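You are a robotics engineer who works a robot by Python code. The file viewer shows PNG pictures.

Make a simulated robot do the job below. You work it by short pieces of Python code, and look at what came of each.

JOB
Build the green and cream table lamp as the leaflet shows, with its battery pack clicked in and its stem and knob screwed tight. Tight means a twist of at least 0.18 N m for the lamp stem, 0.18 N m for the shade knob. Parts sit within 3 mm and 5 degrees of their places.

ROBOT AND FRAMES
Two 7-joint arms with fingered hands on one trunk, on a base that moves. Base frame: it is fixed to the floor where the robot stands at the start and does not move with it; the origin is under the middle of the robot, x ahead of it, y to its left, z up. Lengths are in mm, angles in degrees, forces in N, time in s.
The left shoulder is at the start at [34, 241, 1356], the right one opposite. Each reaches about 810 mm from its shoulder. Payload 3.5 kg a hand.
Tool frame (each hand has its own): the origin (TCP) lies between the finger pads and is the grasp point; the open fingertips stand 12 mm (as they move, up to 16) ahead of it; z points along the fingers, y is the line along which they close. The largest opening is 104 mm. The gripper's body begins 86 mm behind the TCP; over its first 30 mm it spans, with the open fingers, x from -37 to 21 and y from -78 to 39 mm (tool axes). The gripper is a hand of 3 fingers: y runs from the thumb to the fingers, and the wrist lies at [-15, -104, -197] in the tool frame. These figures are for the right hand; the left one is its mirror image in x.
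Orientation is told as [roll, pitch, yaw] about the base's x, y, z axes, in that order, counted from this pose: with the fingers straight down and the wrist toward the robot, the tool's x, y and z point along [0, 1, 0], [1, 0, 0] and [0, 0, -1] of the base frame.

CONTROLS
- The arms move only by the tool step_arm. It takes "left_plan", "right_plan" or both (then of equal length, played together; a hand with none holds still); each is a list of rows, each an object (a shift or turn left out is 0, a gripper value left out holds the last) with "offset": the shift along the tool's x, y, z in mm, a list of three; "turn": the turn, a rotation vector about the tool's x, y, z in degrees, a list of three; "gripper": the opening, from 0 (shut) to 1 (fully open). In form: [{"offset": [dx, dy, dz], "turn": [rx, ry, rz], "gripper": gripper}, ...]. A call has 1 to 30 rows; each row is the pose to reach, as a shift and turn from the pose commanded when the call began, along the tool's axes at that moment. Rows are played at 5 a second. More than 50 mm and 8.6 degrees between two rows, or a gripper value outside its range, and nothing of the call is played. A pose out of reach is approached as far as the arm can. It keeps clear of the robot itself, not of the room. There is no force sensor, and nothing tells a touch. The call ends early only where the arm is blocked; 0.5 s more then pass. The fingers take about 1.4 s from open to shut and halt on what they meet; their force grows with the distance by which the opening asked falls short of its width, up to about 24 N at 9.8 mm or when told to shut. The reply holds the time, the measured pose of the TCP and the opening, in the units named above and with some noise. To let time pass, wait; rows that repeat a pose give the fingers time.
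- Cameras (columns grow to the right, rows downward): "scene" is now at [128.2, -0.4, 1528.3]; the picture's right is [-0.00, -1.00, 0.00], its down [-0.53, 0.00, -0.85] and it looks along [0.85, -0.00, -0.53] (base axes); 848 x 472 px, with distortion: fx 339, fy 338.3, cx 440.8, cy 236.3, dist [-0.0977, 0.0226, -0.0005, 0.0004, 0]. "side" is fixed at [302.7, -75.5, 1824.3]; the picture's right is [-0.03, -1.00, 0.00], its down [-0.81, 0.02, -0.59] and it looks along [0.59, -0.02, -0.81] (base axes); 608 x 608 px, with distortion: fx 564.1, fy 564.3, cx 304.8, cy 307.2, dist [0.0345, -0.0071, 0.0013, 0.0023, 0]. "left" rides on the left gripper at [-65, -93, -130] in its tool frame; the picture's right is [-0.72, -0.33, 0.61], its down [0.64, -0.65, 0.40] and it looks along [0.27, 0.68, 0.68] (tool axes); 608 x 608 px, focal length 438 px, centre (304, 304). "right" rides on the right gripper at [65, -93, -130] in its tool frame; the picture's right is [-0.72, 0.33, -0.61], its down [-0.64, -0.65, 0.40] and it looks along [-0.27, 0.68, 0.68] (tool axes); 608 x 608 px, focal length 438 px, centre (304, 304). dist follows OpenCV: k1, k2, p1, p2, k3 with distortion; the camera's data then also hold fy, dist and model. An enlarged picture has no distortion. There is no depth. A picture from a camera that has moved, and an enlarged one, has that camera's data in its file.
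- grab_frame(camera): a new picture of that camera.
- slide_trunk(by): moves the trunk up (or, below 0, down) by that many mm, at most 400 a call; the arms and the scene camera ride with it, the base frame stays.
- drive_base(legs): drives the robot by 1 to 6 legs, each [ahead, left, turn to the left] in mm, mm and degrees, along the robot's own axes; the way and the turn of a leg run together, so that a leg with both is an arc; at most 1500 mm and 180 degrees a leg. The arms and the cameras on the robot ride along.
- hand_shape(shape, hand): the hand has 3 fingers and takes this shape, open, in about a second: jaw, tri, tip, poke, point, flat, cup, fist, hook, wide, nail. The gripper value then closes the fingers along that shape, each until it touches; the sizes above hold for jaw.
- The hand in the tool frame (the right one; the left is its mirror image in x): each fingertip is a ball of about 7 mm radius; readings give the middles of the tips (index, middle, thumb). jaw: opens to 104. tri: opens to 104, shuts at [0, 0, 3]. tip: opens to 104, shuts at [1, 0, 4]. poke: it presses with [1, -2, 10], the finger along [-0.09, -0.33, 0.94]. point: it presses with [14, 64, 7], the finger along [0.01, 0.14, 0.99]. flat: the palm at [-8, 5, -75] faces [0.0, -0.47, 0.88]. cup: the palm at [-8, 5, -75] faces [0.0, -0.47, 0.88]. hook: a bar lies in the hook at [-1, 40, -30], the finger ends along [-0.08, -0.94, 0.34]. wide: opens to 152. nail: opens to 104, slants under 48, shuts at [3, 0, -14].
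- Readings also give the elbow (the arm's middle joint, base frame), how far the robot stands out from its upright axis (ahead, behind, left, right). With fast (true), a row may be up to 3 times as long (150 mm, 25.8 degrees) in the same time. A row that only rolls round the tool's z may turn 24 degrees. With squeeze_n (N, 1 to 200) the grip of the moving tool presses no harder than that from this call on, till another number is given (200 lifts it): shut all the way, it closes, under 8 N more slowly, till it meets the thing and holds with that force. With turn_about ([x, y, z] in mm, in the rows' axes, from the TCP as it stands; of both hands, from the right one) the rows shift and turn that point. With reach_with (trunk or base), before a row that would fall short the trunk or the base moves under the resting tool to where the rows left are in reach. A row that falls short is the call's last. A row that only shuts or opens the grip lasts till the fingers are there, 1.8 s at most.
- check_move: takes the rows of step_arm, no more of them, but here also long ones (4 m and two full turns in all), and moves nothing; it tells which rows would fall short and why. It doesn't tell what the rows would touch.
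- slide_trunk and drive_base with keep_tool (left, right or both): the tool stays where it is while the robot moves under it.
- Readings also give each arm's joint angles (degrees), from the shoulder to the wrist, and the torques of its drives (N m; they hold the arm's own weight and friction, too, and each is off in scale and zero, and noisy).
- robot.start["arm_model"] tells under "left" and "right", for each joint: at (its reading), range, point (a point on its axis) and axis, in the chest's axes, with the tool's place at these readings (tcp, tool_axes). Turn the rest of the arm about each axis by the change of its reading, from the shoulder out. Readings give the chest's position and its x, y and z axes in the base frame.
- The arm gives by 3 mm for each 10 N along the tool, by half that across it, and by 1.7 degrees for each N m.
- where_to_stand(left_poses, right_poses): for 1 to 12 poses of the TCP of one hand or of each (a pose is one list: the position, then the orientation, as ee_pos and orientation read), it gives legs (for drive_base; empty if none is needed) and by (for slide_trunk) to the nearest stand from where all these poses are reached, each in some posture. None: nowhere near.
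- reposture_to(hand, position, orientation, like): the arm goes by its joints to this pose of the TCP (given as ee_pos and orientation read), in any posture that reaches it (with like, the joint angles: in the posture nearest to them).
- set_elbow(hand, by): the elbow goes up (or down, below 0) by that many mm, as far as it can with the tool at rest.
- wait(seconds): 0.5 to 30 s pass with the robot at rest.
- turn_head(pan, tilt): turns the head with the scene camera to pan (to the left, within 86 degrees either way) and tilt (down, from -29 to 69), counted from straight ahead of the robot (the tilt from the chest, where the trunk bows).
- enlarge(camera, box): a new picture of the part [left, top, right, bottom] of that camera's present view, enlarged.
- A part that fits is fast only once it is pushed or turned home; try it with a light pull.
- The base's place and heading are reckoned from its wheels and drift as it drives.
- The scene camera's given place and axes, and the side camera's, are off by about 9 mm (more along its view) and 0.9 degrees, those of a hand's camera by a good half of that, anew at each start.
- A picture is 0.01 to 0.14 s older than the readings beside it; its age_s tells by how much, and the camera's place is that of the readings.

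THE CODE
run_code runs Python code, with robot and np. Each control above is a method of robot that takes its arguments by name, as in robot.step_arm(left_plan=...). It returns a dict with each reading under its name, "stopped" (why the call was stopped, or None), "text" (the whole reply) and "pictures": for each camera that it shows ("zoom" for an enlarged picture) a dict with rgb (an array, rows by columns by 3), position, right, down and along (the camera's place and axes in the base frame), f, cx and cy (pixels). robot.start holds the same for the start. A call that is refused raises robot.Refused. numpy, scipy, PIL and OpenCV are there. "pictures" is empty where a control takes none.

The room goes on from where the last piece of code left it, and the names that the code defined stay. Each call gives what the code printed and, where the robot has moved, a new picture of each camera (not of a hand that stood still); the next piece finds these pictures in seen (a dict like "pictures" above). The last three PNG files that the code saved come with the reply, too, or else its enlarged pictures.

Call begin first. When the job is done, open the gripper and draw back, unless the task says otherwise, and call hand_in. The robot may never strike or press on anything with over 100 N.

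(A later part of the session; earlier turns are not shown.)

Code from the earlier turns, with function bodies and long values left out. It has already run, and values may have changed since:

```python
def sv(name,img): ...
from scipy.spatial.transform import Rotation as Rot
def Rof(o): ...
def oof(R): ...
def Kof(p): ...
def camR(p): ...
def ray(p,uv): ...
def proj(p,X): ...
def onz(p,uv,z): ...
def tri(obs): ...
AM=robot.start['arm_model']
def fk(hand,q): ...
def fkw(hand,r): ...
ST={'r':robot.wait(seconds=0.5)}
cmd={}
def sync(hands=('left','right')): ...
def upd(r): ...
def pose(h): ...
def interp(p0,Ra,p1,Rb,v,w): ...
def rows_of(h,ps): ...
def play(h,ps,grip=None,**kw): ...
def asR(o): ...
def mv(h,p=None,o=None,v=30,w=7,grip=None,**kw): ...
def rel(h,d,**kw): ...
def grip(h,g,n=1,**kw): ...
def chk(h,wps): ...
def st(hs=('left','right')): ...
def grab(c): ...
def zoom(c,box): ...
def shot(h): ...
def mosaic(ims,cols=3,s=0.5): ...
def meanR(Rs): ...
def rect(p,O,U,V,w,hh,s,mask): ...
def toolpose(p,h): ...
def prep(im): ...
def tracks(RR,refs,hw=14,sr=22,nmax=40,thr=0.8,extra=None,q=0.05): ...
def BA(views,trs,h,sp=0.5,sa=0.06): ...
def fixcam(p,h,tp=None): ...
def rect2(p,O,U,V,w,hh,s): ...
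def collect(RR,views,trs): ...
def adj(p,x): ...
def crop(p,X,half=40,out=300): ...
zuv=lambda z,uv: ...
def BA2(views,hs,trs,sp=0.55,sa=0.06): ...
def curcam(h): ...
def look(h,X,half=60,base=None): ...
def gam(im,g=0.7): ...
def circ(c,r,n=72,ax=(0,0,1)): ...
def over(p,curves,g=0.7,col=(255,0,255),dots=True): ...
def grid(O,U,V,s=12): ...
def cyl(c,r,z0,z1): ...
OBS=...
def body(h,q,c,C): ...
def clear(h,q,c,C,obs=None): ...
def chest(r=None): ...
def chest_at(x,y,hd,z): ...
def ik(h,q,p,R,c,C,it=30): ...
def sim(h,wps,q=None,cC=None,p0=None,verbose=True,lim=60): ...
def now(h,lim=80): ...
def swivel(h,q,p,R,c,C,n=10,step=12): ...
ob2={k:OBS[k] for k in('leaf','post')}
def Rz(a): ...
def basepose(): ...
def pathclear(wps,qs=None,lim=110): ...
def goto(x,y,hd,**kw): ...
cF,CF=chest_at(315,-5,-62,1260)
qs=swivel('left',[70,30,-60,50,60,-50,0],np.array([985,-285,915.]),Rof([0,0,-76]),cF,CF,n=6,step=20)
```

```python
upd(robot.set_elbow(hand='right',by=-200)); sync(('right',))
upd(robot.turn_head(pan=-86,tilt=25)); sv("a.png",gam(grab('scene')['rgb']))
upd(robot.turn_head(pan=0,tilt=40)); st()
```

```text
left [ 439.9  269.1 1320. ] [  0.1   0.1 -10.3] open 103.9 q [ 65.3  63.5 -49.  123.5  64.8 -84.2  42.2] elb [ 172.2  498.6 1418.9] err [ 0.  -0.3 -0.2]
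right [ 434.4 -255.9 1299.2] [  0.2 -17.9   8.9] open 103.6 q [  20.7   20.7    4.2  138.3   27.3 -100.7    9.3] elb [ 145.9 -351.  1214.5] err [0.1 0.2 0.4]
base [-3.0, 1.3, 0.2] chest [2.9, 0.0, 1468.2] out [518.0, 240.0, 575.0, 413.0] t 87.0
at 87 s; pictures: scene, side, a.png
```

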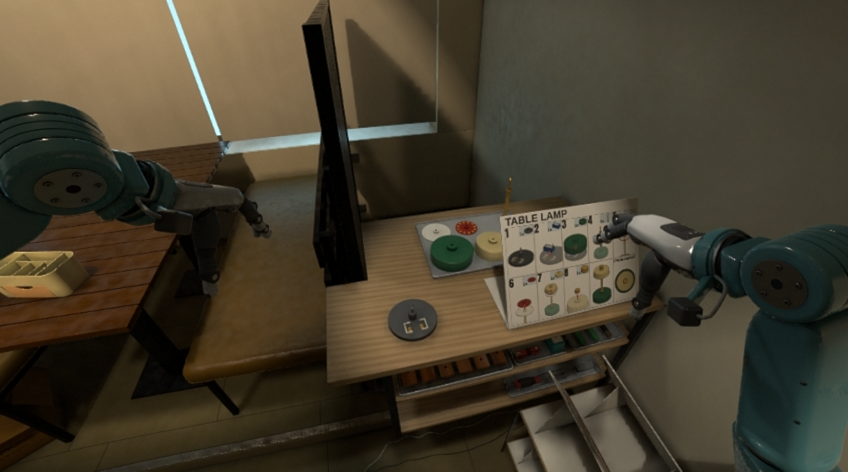

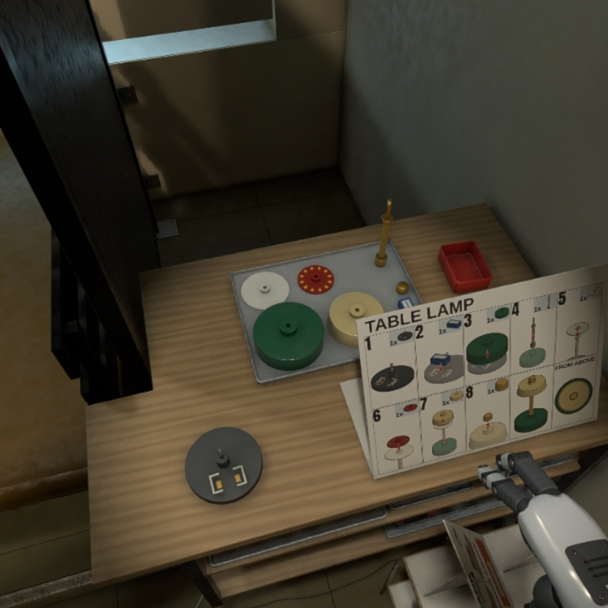

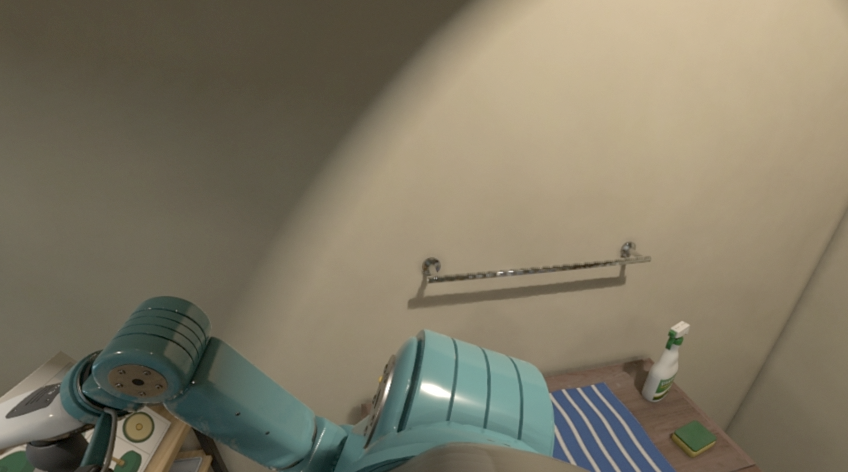

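```python
pathclear([(0,0,-62)])
goto(-3,1.3,-62); upd(robot.slide_trunk(by=50)); sync()
qF=[53,61,-53,71,81,-46,-13]
c,C=chest(); p,R,_,_=fk('left',qF); print(C@p+c,oof(C@R))
sim('left',[(C@p+c,[0,0,-76])],lim=120)
st()
```

```text
[  0.   0. -62.] {} L tcp [ 442.2 -266.  1322.1]
[ 656.  -297.9 1224.1] [  0.5  -5.2 -77.6]
[656.0, -298.0, 1224.0] q [48, 54, -37, 67, 70, -59, -13] elb [504.0, 48.0, 1407.0] e 0.0 {}
left [ 437.1 -274.3 1371.5] [  0.1   0.1 -73.7] open 103.9 q [ 55.3  58.2 -36.3 123.   61.3 -90.7  38.6] elb [ 515.3   59.8 1438.1] err [0. 0. 0.]
right [ -34.4 -502.  1350. ] [  0.1 -18.  -54.6] open 103.6 q [ 20.2  32.3  -1.5 137.9  32.1 -94.3  20.1] elb [-298.2 -299.9 1287.7] err [0. 0. 0.]
base [-0.2, -1.3, -63.7] chest [0.4, -2.3, 1518.7] out [518.0, 240.0, 564.0, 472.0] t 91.2
at 91 s; pictures: scene, right, left, side
```

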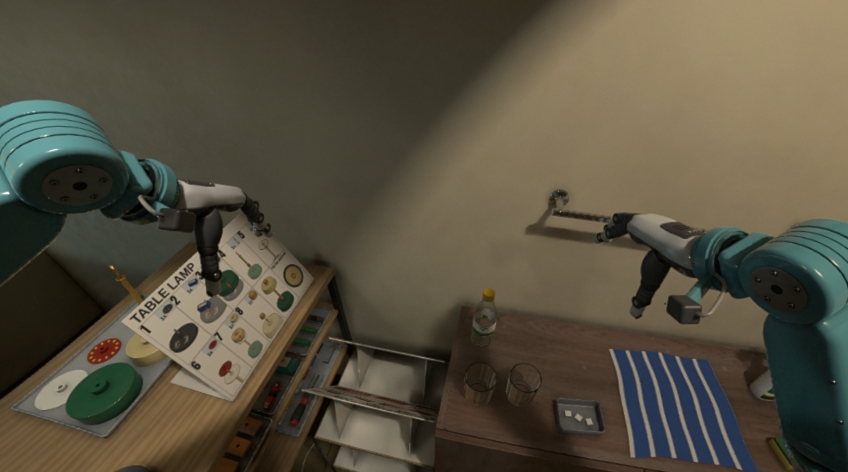

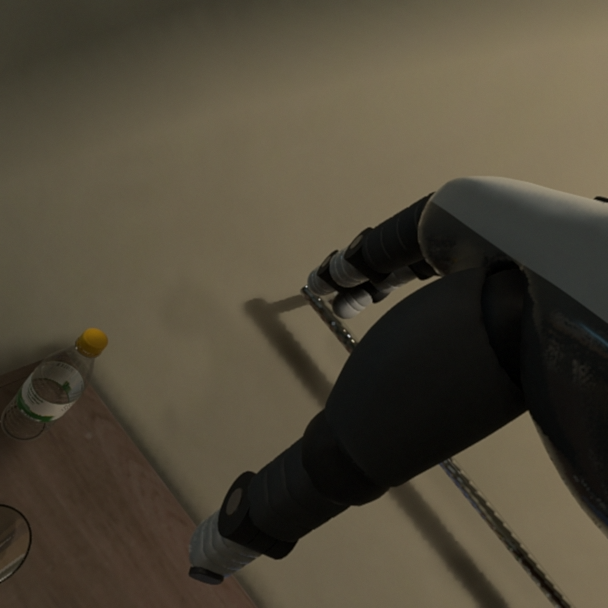

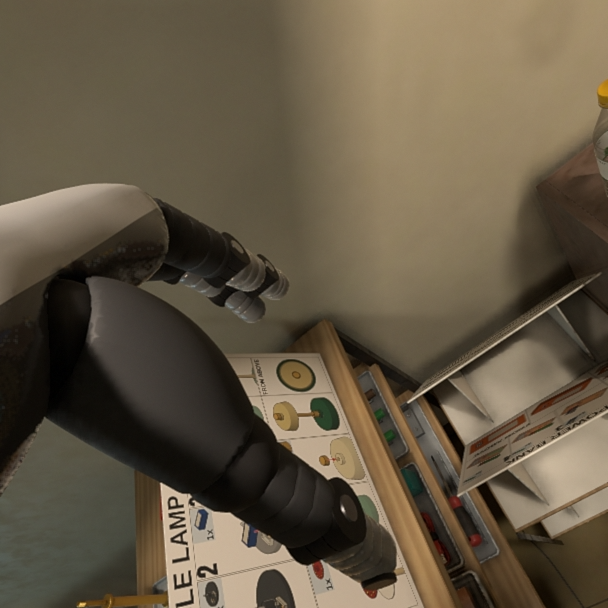

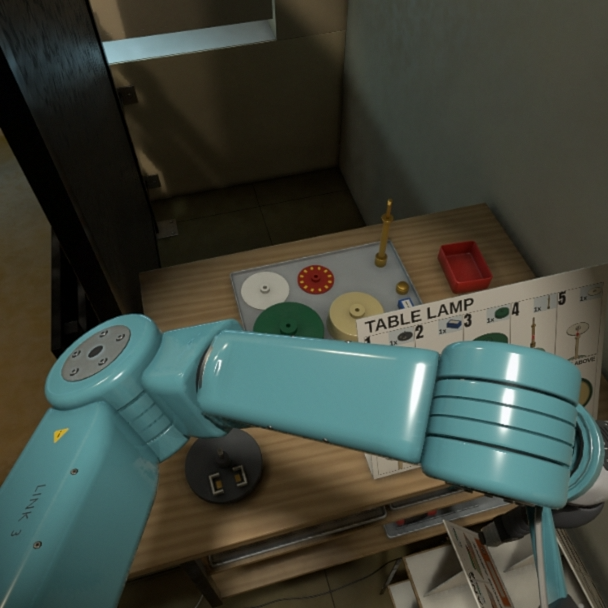

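```python
mv('left',[665,-275,1235],[0,0,-76]); upd(robot.slide_trunk(by=-40)); sync()
upd(robot.turn_head(pan=35,tilt=50))
pathclear([(315,-5,basepose()[2])],lim=130)
st()
```

```text
[315.   -5.  -63.7] {'l:leaf': (88, 'fing'), 'l:post': (78, 'up')} L tcp [ 980.5 -277.1 1195.6]
left [ 664.6 -273.9 1194.9] [  0.3   0.1 -76. ] open 103.9 q [ 41.5  52.5 -21.8  70.9  64.5 -66.8 -16.2] elb [ 497.7   57.8 1349.5] err [-1.1  0.3 -0.2]
right [ -36.1 -502.3 1309.3] [  0.2 -18.  -54.6] open 103.6 q [ 20.9  39.8  -5.2 138.2  34.9 -90.1  26.8] elb [-327.9 -309.1 1268. ] err [ 0.1 -0.2 -0.3]
base [-0.2, -1.3, -63.7] chest [1.3, -2.4, 1477.1] out [620.0, 240.0, 563.0, 506.0] t 96.1
at 96 s; pictures: scene, right, left, side
```

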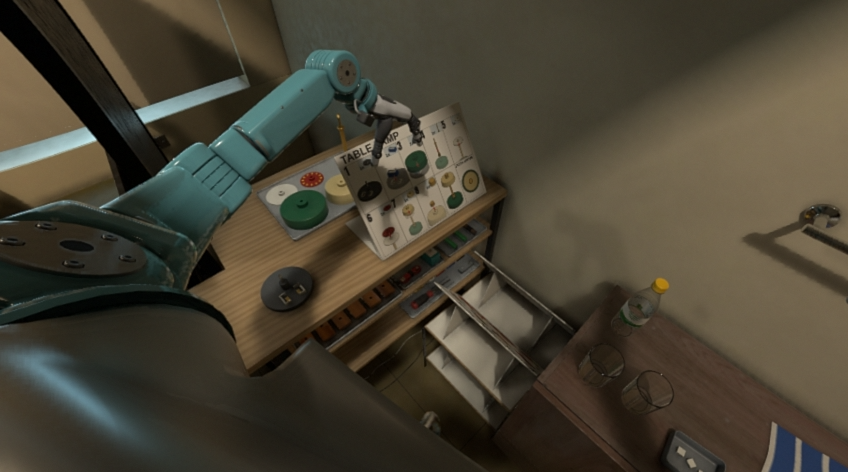

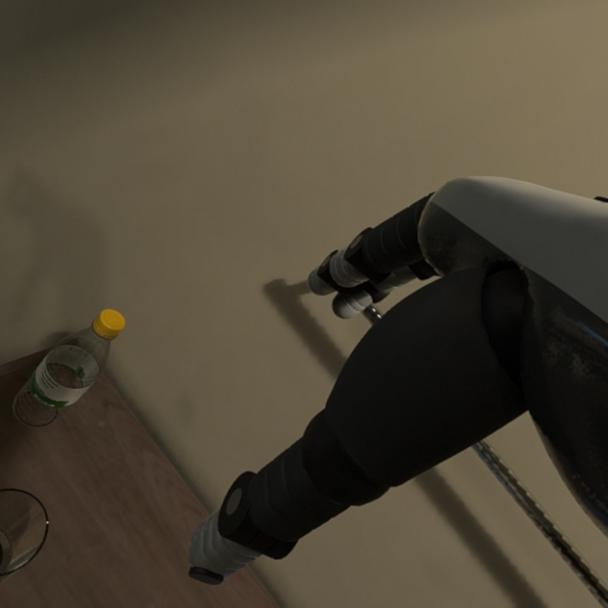

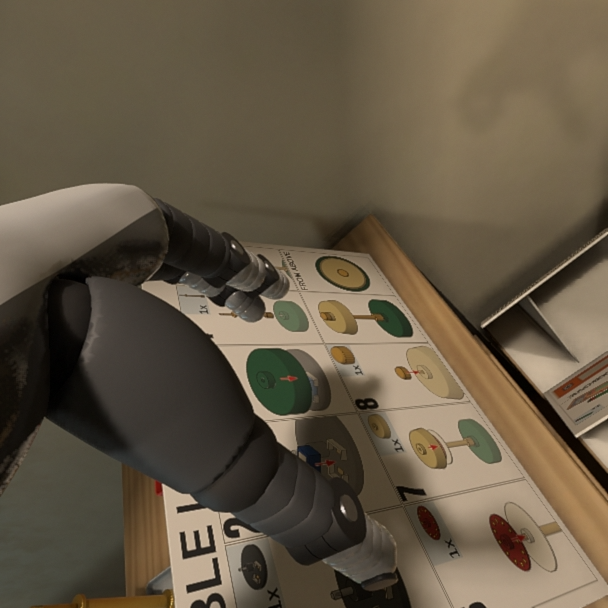

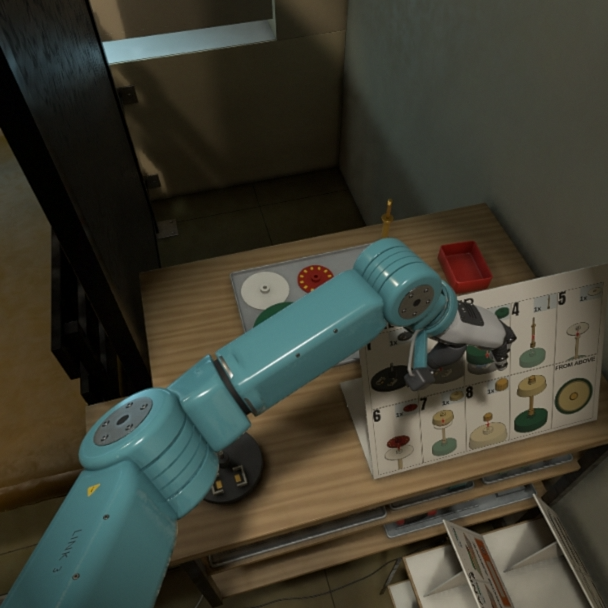

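```python
rel('left',[0,0,20])
r=goto(250,-5,basepose()[2]); st(); print(now('left',130),now('right',130))
```

```text
left [ 913.2 -284.8 1215.2] [  0.3   0.3 -76.3] open 103.9 q [ 43.8  52.8 -21.9  71.6  64.4 -69.3 -15.3] elb [ 752.6   44.  1354.5] err [0. 0. 0.]
right [ 211.4 -507.5 1309.3] [  0.2 -17.9 -54.9] open 103.6 q [ 20.9  39.8  -5.2 138.2  34.9 -90.1  26.8] elb [ -78.5 -314.3 1268.1] err [0. 0. 0.]
base [252.9, -2.7, -63.5] chest [251.8, -7.8, 1478.7] out [622.0, 240.0, 563.0, 507.0] t 99.9
{'leaf': (120, 'fing'), 'post': (98, 'up')} {}
at 100 s; pictures: scene, right, left, side
```

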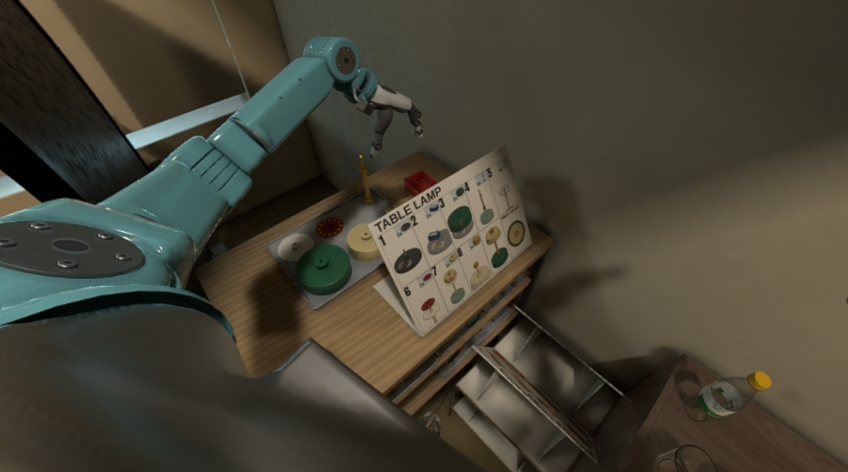

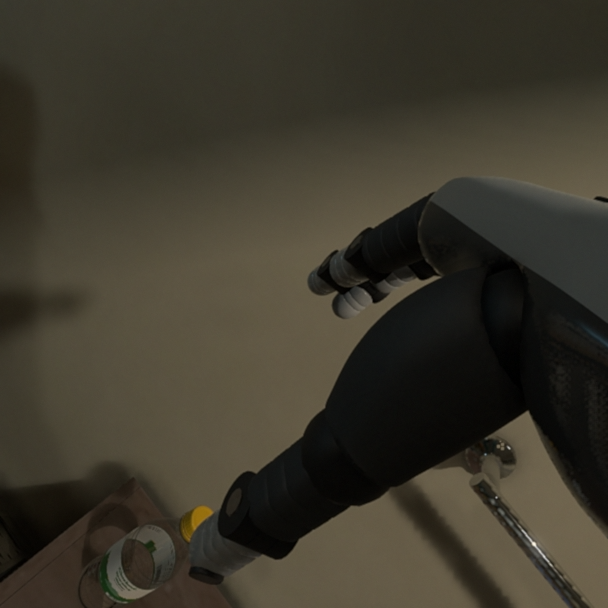

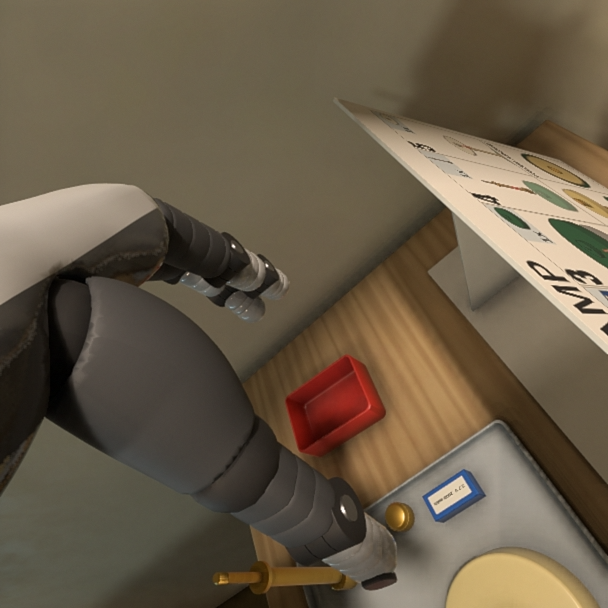

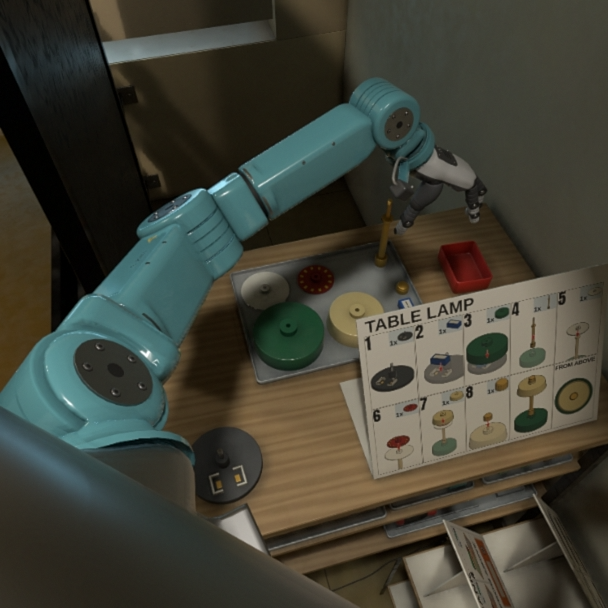

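```python
c0=curcam('left')
print('knob',onz(c0,(397,517),908),'stemtop',onz(c0,(217,579),1074),'bat',onz(c0,(451,495),906))
r=goto(312,-3,basepose()[2]); st(); print(now('left',130),now('right',130))
c1=curcam('left')
```

```text
knob [1039.3 -289.6  908. ] stemtop [1117.4 -253.3 1074. ] bat [ 980.1 -294.9  906. ]
left [ 972.1 -286.1 1215.7] [  0.3   0.  -76.4] open 103.9 q [ 43.8  52.8 -21.9  71.6  64.4 -69.3 -15.3] elb [ 807.4   47.9 1356.7] err [0. 0. 0.]
right [ 269.2 -507.4 1308.3] [  0.2 -17.9 -54.9] open 103.6 q [ 20.9  39.8  -5.2 138.2  34.9 -90.1  26.8] elb [ -20.9 -312.9 1266.9] err [0. 0. 0.]
base [309.3, -5.5, -64.1] chest [308.6, -8.5, 1477.0] out [622.0, 240.0, 563.0, 507.0] t 101.5
{'post': (87, 'up')} {}
at 101 s; pictures: scene, right, left, side
```

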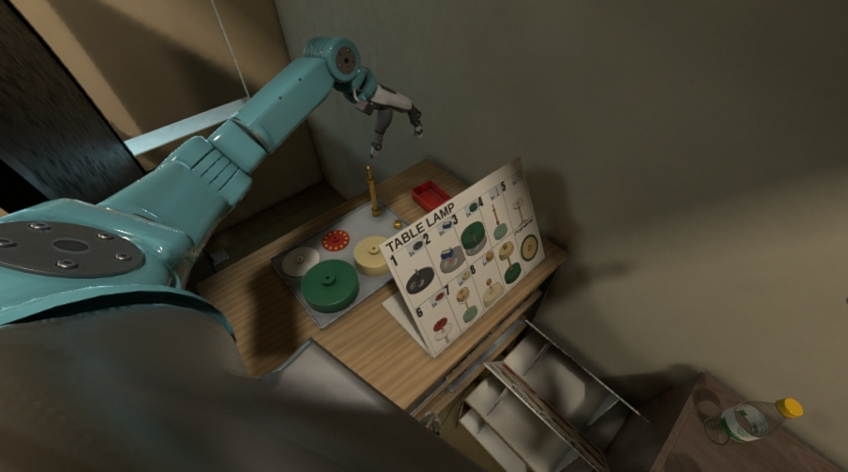

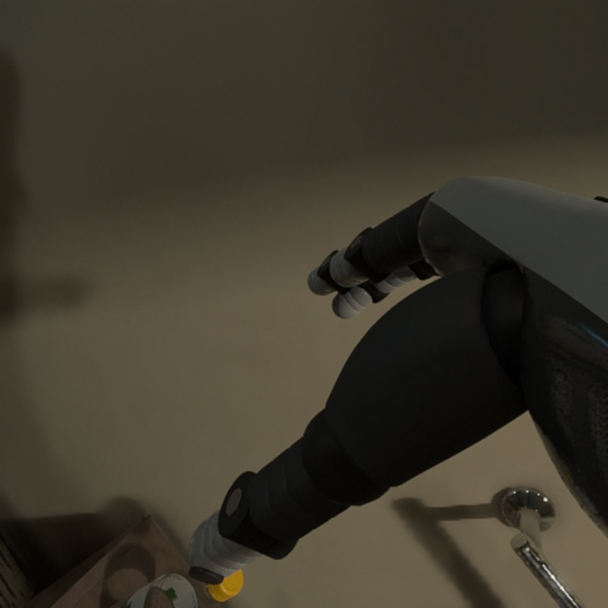

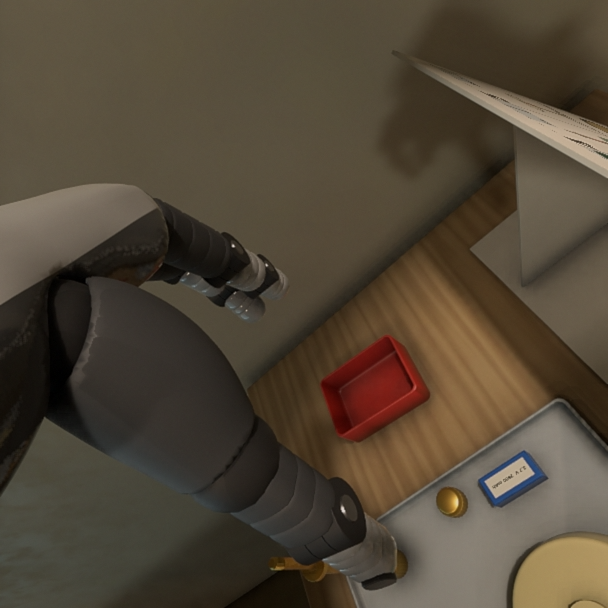

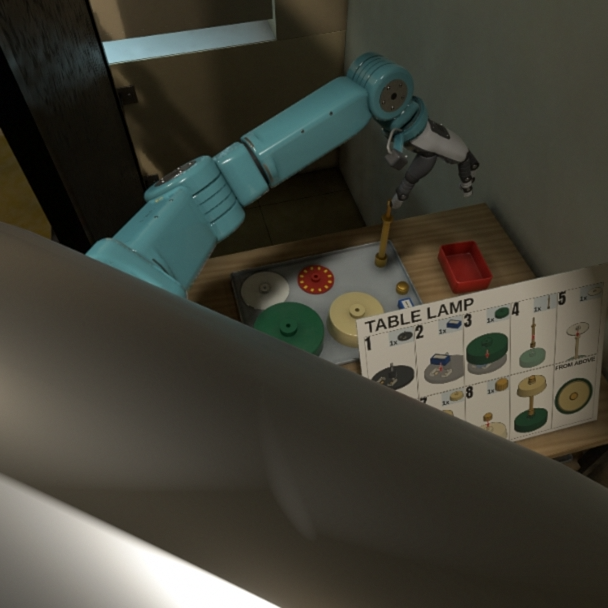

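```python
t1=look('left',[1005,-293,900],55)
grip('left',0.55)
for i in range(2):
    upd(robot.slide_trunk(by=-100)); sync(); st(('left',)); print(now('left',110),now('right',130))
    if ST['r']['stopped'] or min(v[0] for v in now('left',1e9).values())<35: break
t2=look('left',[1005,-293,900],55)
sv("a.png",t1['rgb']); sv("b.png",t2['rgb'])
```

```text
left [ 972.4 -284.8 1117.4] [  0.4   0.1 -76.3] open 57.8 q [ 41.2  51.3 -15.   74.3  61.3 -72.4 -15.8] elb [ 811.1   44.5 1246.2] err [0. 0. 0.]
base [309.6, -5.4, -64.0] chest [314.7, -15.7, 1377.2] out [613.0, 240.0, 562.0, 528.0] t 105.4
{'leaf': (89, 'fing'), 'post': (91, 'up')} {}
left [ 972.9 -284.8 1016.7] [  0.4   0.1 -76.3] open 57.8 q [ 38.9  52.2 -10.2  79.4  61.  -74.1 -14.6] elb [ 817.3   43.6 1136.2] err [0. 0. 0.]
base [309.6, -5.4, -64.0] chest [322.3, -30.3, 1277.0] out [613.0, 240.0, 564.0, 547.0] t 107.1
{'leaf': (62, 'cam'), 'post': (90, 'up'), 'stem': (90, 'palm')} {}
at 107 s; pictures: scene, right, left, side, a.png, b.png
```

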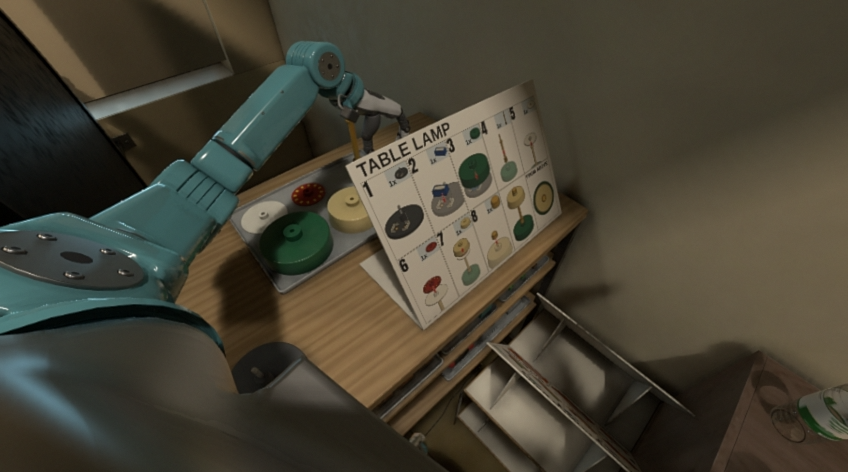

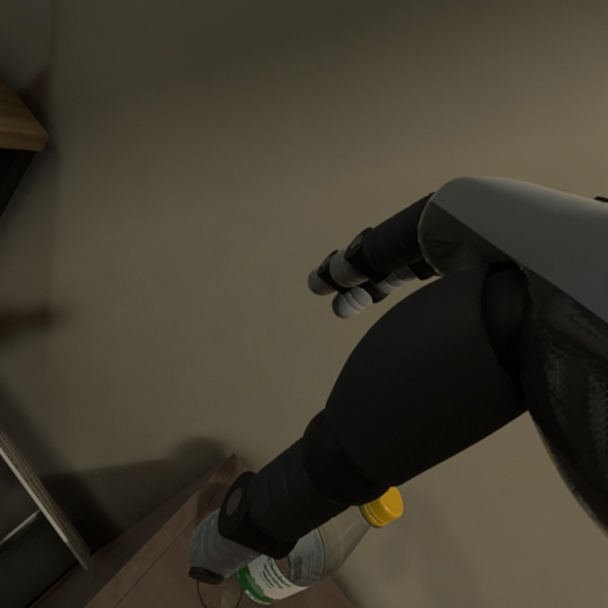

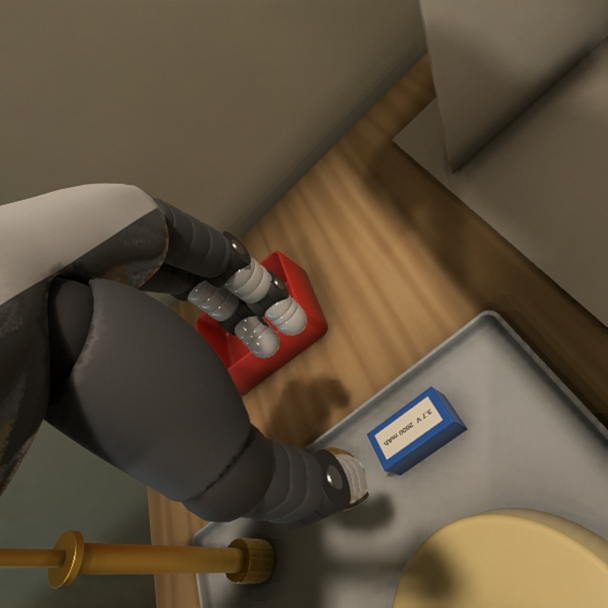

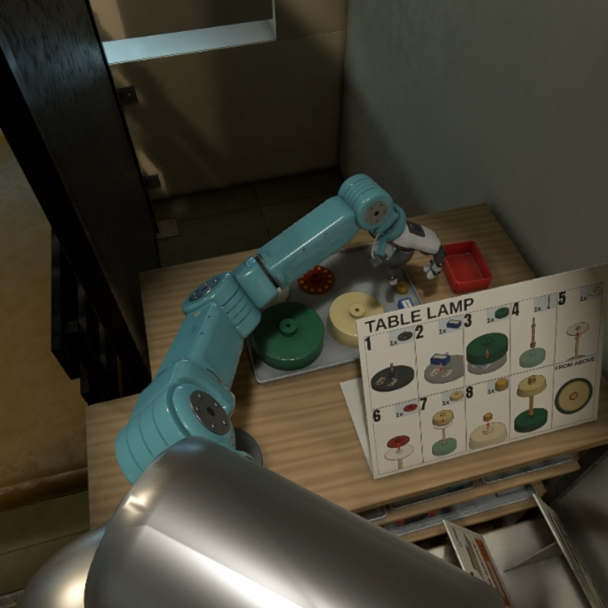

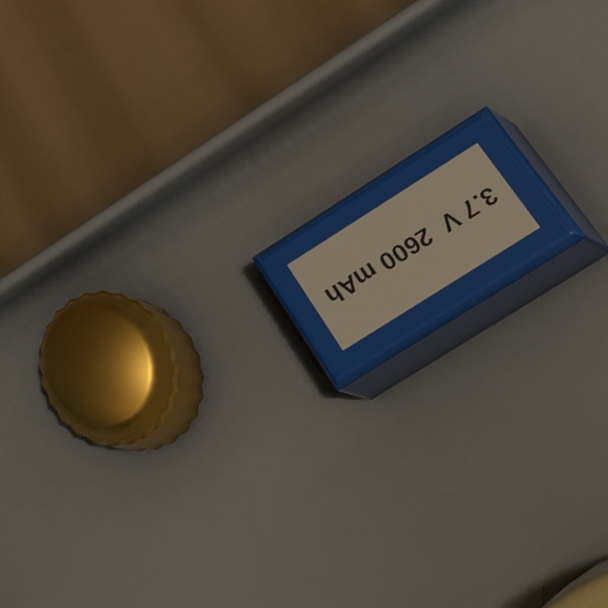

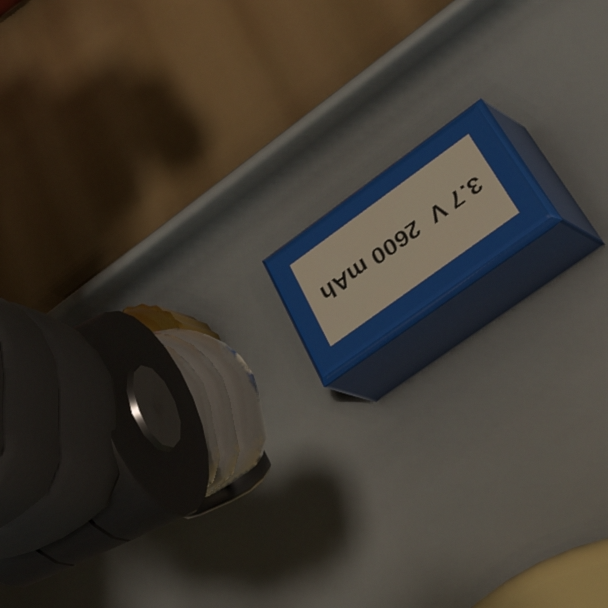

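```python
mv('left',[985,-265,960],[0,0,-80],v=20); robot.wait(seconds=0.5); t3=look('left',[985,-293,900],45)
L=[tri([(t1,a),(t2,b)]) for a,b in [((287,266),(290,266)),((478,143),(469,134)),((540,227),(519,213)),((343,350),(330,346))]]
for x in L: print(x)
for a,b in [((252,260),(262,261)),((486,106),(482,98)),((369,400),(376,402))]: print(tri([(t1,a),(t2,b)]))
sv("a.png",over(t3,[np.array([x[0] for x in L])]))
st(('left',)); print(now('left',110))
```

```text
(array([1004.7, -299.4,  903.2]), array([0., 0.]))
(array([ 965.4, -309.4,  902.8]), array([0., 0.]))
(array([ 961.9, -293.9,  901.9]), array([0.1, 0.1]))
(array([1000.6, -283.8,  903.6]), array([0.2, 0.2]))
(array([1010.5, -302.3,  902.6]), array([0.1, 0.1]))
(array([ 961.9, -315.3,  900.9]), array([0.2, 0.2]))
(array([1005.5, -278.8,  880.7]), array([0.1, 0.1]))
left [ 985.1 -264.8  959.2] [ -0.1   0.  -79.9] open 57.8 q [ 32.7  51.4  -8.2  73.1  65.5 -67.4 -26. ] elb [ 807.6   57.3 1120.5] err [ 0.1  0.2 -0.8]
base [309.6, -5.5, -64.0] chest [321.7, -31.1, 1277.5] out [601.0, 240.0, 583.0, 546.0] t 108.4
{'leaf': (97, 'fing'), 'post': (79, 'up'), 'stem': (72, 'palm'), 'shade': (70, 'fing')}
at 109 s; pictures: scene, left, side, a.png
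```

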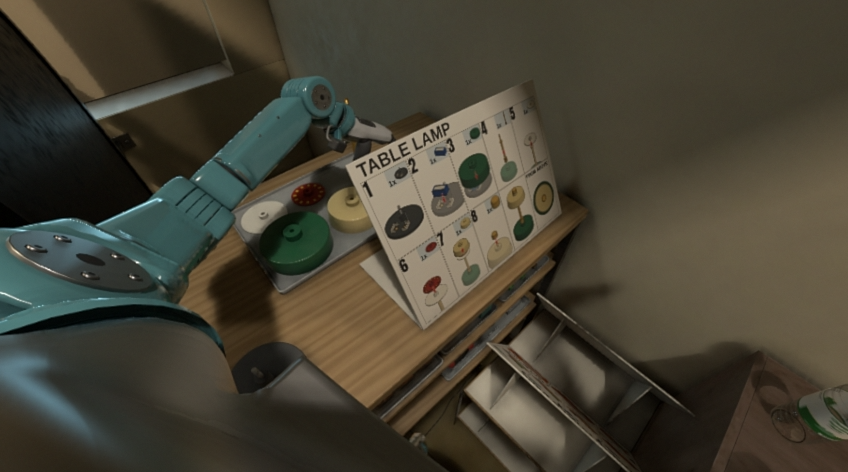

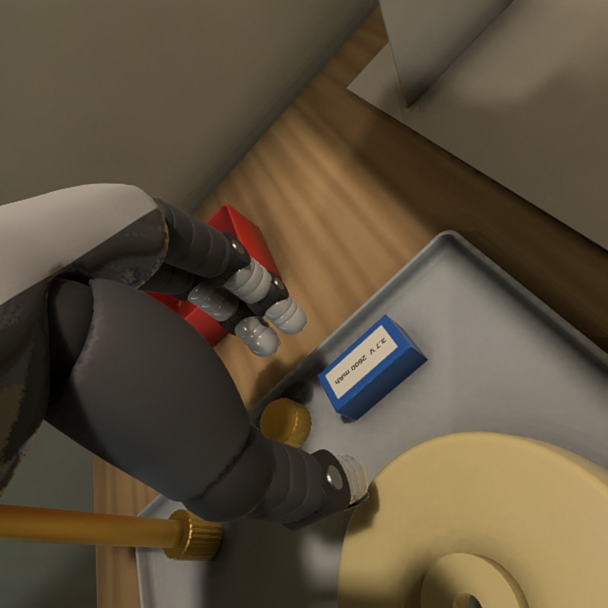

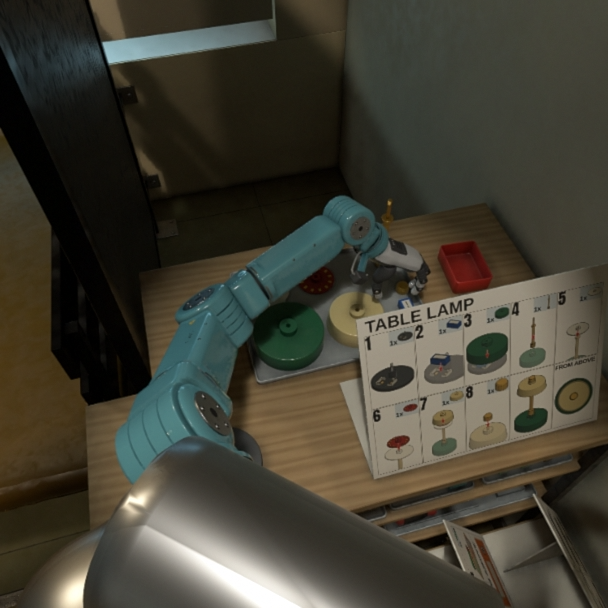

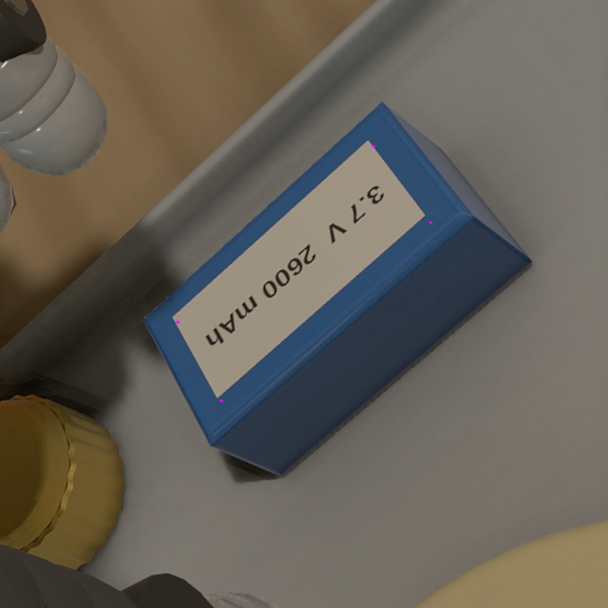

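```python
L=[tri([(t1,a),(t2,b),(t3,c_)]) for a,b,c_ in [((287,266),(290,266),(172,319)),((478,143),(469,134),(369,141)),((540,227),(519,213),(425,216)),((343,350),(330,346),(217,398))]]
for x in L: print(x)
for a,b,c_ in [((252,260),(262,261),(144,319)),((486,106),(482,98),(383,102)),((369,400),(376,402),(283,477))]: print(tri([(t1,a),(t2,b),(t3,c_)]))
print(tri([(t2,(604,241)),(t3,(533,262))]))
Lp=np.array([x[0] for x in L]); bc=Lp.mean(0); d=Lp[0]-Lp[1]+Lp[3]-Lp[2]; byaw=np.degrees(np.arctan2(d[1],d[0])); print(bc,byaw)
print(ST['r']['left_fingertips'])
print('rim',onz(t3,(250,140),888),onz(t3,(100,280),888))
grip('left',0.42)
mv('left',[bc[0],bc[1],925],[0,0,byaw-90],v=15); st(('left',)); print(now('left',110),ST['r']['left_fingertips'])
t4=look('left',bc,45); sv("a.png",over(t4,[Lp]))
```

```text
(array([1004.1, -298.9,  905.3]), array([0.2, 0.4, 0.3]))
(array([ 964.9, -308.7,  905.2]), array([0.2, 0.4, 0.2]))
(array([ 961.2, -293.2,  905. ]), array([0.2, 0.4, 0.2]))
(array([1000.1, -283.4,  905.4]), array([0.2, 0.3, 0.2]))
(array([1009.7, -301.9,  904.4]), array([0.3, 0.3, 0.2]))
(array([ 961.2, -314.4,  903.8]), array([0.3, 0.5, 0.2]))
(array([1004.7, -278.4,  883.1]), array([0.2, 0.4, 0.2]))
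(array([ 955.2, -290.5,  884.3]), array([0.1, 0.1]))
[ 982.5 -296.1  905.2] 14.10023073402671
[[-6.8, 35.1, 3.6], [11.1, 36.5, 4.1], [0.1, -37.0, 2.2]]
rim [ 990.8 -333.6  888. ] [1026.4 -324.5  888. ]
left [ 982.  -297.1  923.8] [ -0.3   0.1 -75.9] open 44.3 q [ 36.5  45.4 -12.2  66.5  59.  -62.8 -23.3] elb [ 796.6   24.7 1107.1] err [-0.5 -1.  -1.2]
base [309.6, -5.5, -64.0] chest [321.6, -30.9, 1277.6] out [624.0, 240.0, 560.0, 546.0] t 111.4
{'leaf': (79, 'fore'), 'table': (82, 'fing'), 'stem': (72, 'wr'), 'shade': (35, 'fing')} [[-5.7, 28.6, 4.4], [11.7, 28.8, 4.3], [-0.5, -30.1, 2.9]]
at 111 s; pictures: scene, left, side, a.png
```

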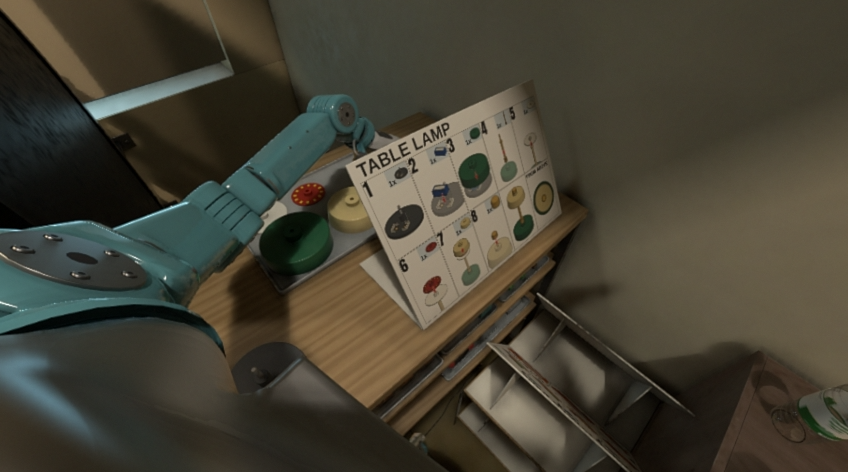

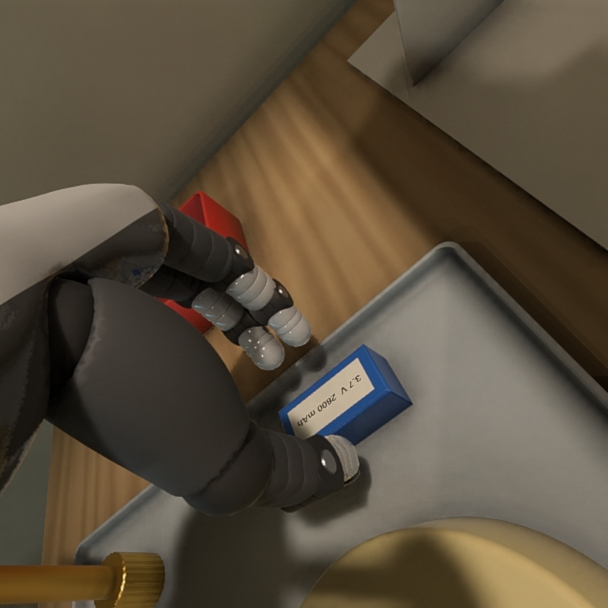

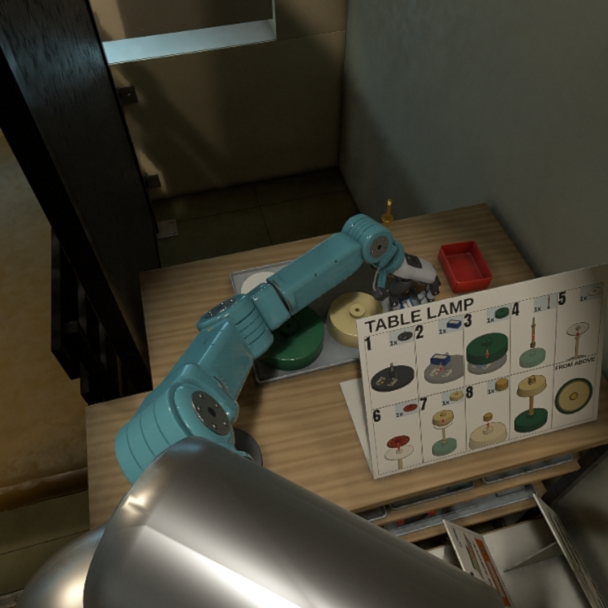

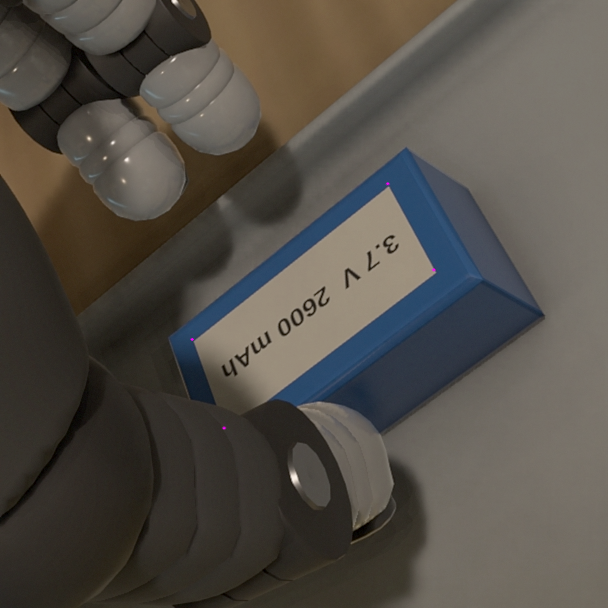

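```python
grip('left',0.36)
xt=cmd['left'][1][:,0]
mv('left',np.array([bc[0],bc[1]+0.7,902.5])-xt*1.5,None,v=8)
grip('left',0.0,squeeze_n=15); st(('left',)); print(ST['r']['left_fingertips'])
rel('left',[0,0,16],v=8); rel('left',[0,15,40],v=20); st(('left',))
t5=look('left',cmd['left'][0],40); sv("a.png",t5['rgb'])
```

```text
left [ 981.4 -296.5  901.5] [ -0.2   0.1 -76. ] open 20.5 q [ 35.7  43.9 -12.4  63.6  59.  -59.9 -25.6] elb [ 789.3   22.7 1099.3] err [ 0.3 -0.8 -1. ]
base [309.6, -5.5, -64.0] chest [321.6, -31.1, 1277.6] out [614.0, 240.0, 560.0, 546.0] t 114.4
[[-5.5, 15.5, 3.9], [10.8, 15.8, 3.3], [-0.4, -19.0, 2.8]]
left [ 983.  -280.5  956.8] [ -0.2   0.1 -76. ] open 20.0 q [ 34.6  49.4  -9.8  73.   60.9 -66.8 -20.2] elb [ 801.2   46.7 1116.8] err [ 1.9  0.2 -1.7]
base [309.6, -5.5, -64.1] chest [321.6, -31.1, 1277.6] out [601.0, 240.0, 566.0, 546.0] t 116.3
at 116 s; pictures: scene, left, side, a.png
```

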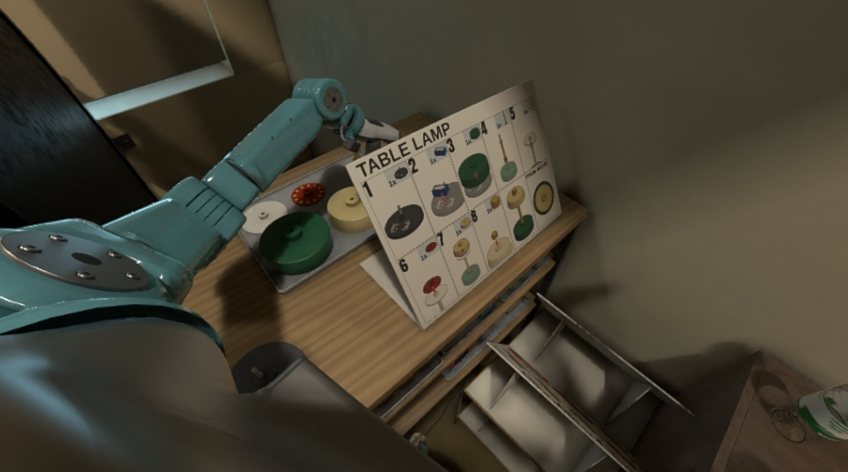

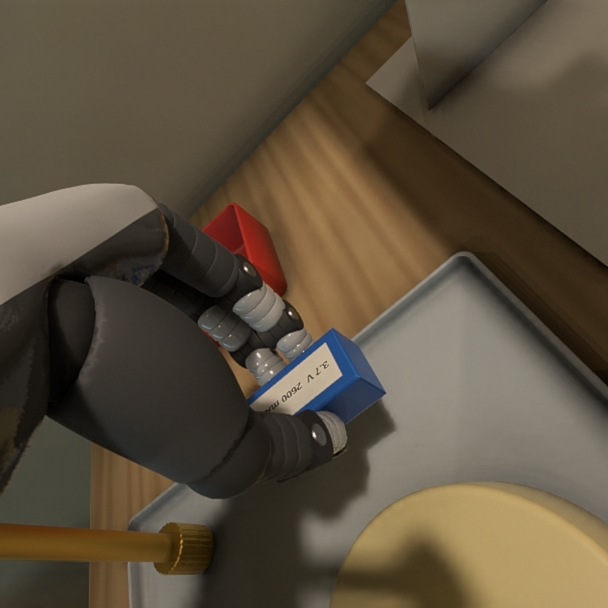

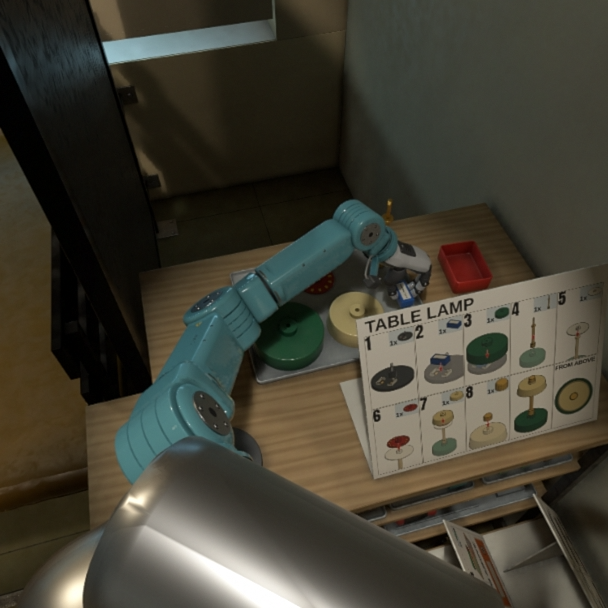

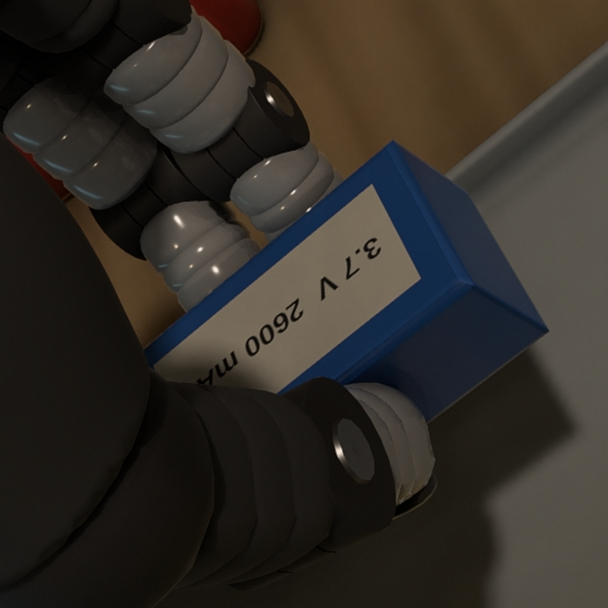

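```python
upd(robot.slide_trunk(by=255)); sync(); st(('left',))
pathclear([(60,0,-64),(60,0,-45)])
obL={'leaf':OBS['leaf'],'post':OBS['post'],'lamp':np.vstack([cyl((670,60),12,884,1135),cyl((670,60),60,1075,1115)])}
for n,P,o in [('white',[1043,-4,900],[0,0,-20]),('red',[1072,-112,900],[0,0,-30]),('shade',[958,-189,930],[0,0,-50]),('knob',[1034,-291,900],[0,0,-55])]:
    best=[]
    for (x,y) in [(315,-5),(250,-30),(250,30)]:
      for hd in (-45,-60,-75):
        for z in (1290,1350,1410):
            c,C=chest_at(x,y,hd,z)
            qs=swivel('left',qF,np.array(P,float),Rof(o),c,C,n=3,step=25)
            if not qs or qs[0][3]<25: continue
            cl=[min(v[0] for v in clear('left',q,c,C,obL).values()) for q in qs]
            best.append((int(np.median(cl)),x,y,hd,z,round(qs[0][3]),[(round((C@fk('left',q)[2][3]+c)[2]),k) for q,k in zip(qs,cl)][::2]))
    for b in sorted(best,reverse=True)[:3]: print(n,b)
```

```text
left [ 980.3 -280.4 1210.8] [ -0.2   0.1 -76. ] open 19.2 q [ 37.4  44.9 -11.1  64.7  57.7 -67.5 -24.1] elb [ 792.4   33.4 1373.9] err [0. 0. 0.]
base [309.6, -5.5, -64.0] chest [310.8, -7.6, 1531.2] out [600.0, 240.0, 567.0, 547.0] t 120.0
[ 60.   0. -64.] {'l:leaf': (104, 'fing'), 'l:post': (102, 'up')} L tcp [ 731.6 -275.4 1211.6]
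[ 60.   0. -45.] {'l:leaf': (103, 'fing')} L tcp [ 784.7  -41.8 1211.6]
white (64, 250, -30, -75, 1410, 45, [(1304, 67), (1301, 64)])
white (52, 250, -30, -60, 1410, 36, [(1288, 59), (1276, 52), (1252, 54), (1221, 31)])
white (44, 315, -5, -75, 1410, 72, [(1356, 58), (1352, 44), (1345, 26)])
red (86, 250, -30, -75, 1350, 44, [(1279, 102), (1270, 93), (1254, 76), (1220, 41)])
red (77, 250, -30, -75, 1290, 60, [(1269, 75), (1271, 76), (1273, 78), (1278, 82)])
red (72, 315, -5, -75, 1410, 56, [(1320, 94), (1311, 80), (1293, 61), (1254, 39)])
shade (68, 250, -30, -60, 1410, 57, [(1325, 68), (1289, 68), (1244, 52), (1193, -10)])
shade (68, 250, -30, -75, 1410, 70, [(1346, 68), (1338, 68), (1323, 68), (1280, 68)])
shade (68, 250, -30, -75, 1350, 82, [(1329, 68), (1330, 68), (1331, 68), (1335, 68)])
knob (87, 315, -5, -75, 1350, 54, [(1277, 87), (1250, 87), (1210, 67), (1159, 18)])
knob (58, 315, -5, -75, 1290, 69, [(1254, 79), (1230, 66), (1194, 46), (1128, -6)])
knob (56, 315, -5, -75, 1410, 28, [(1268, 63), (1255, 60), (1236, 51), (1218, 34)])
at 120 s; pictures: scene, right, left, side
```

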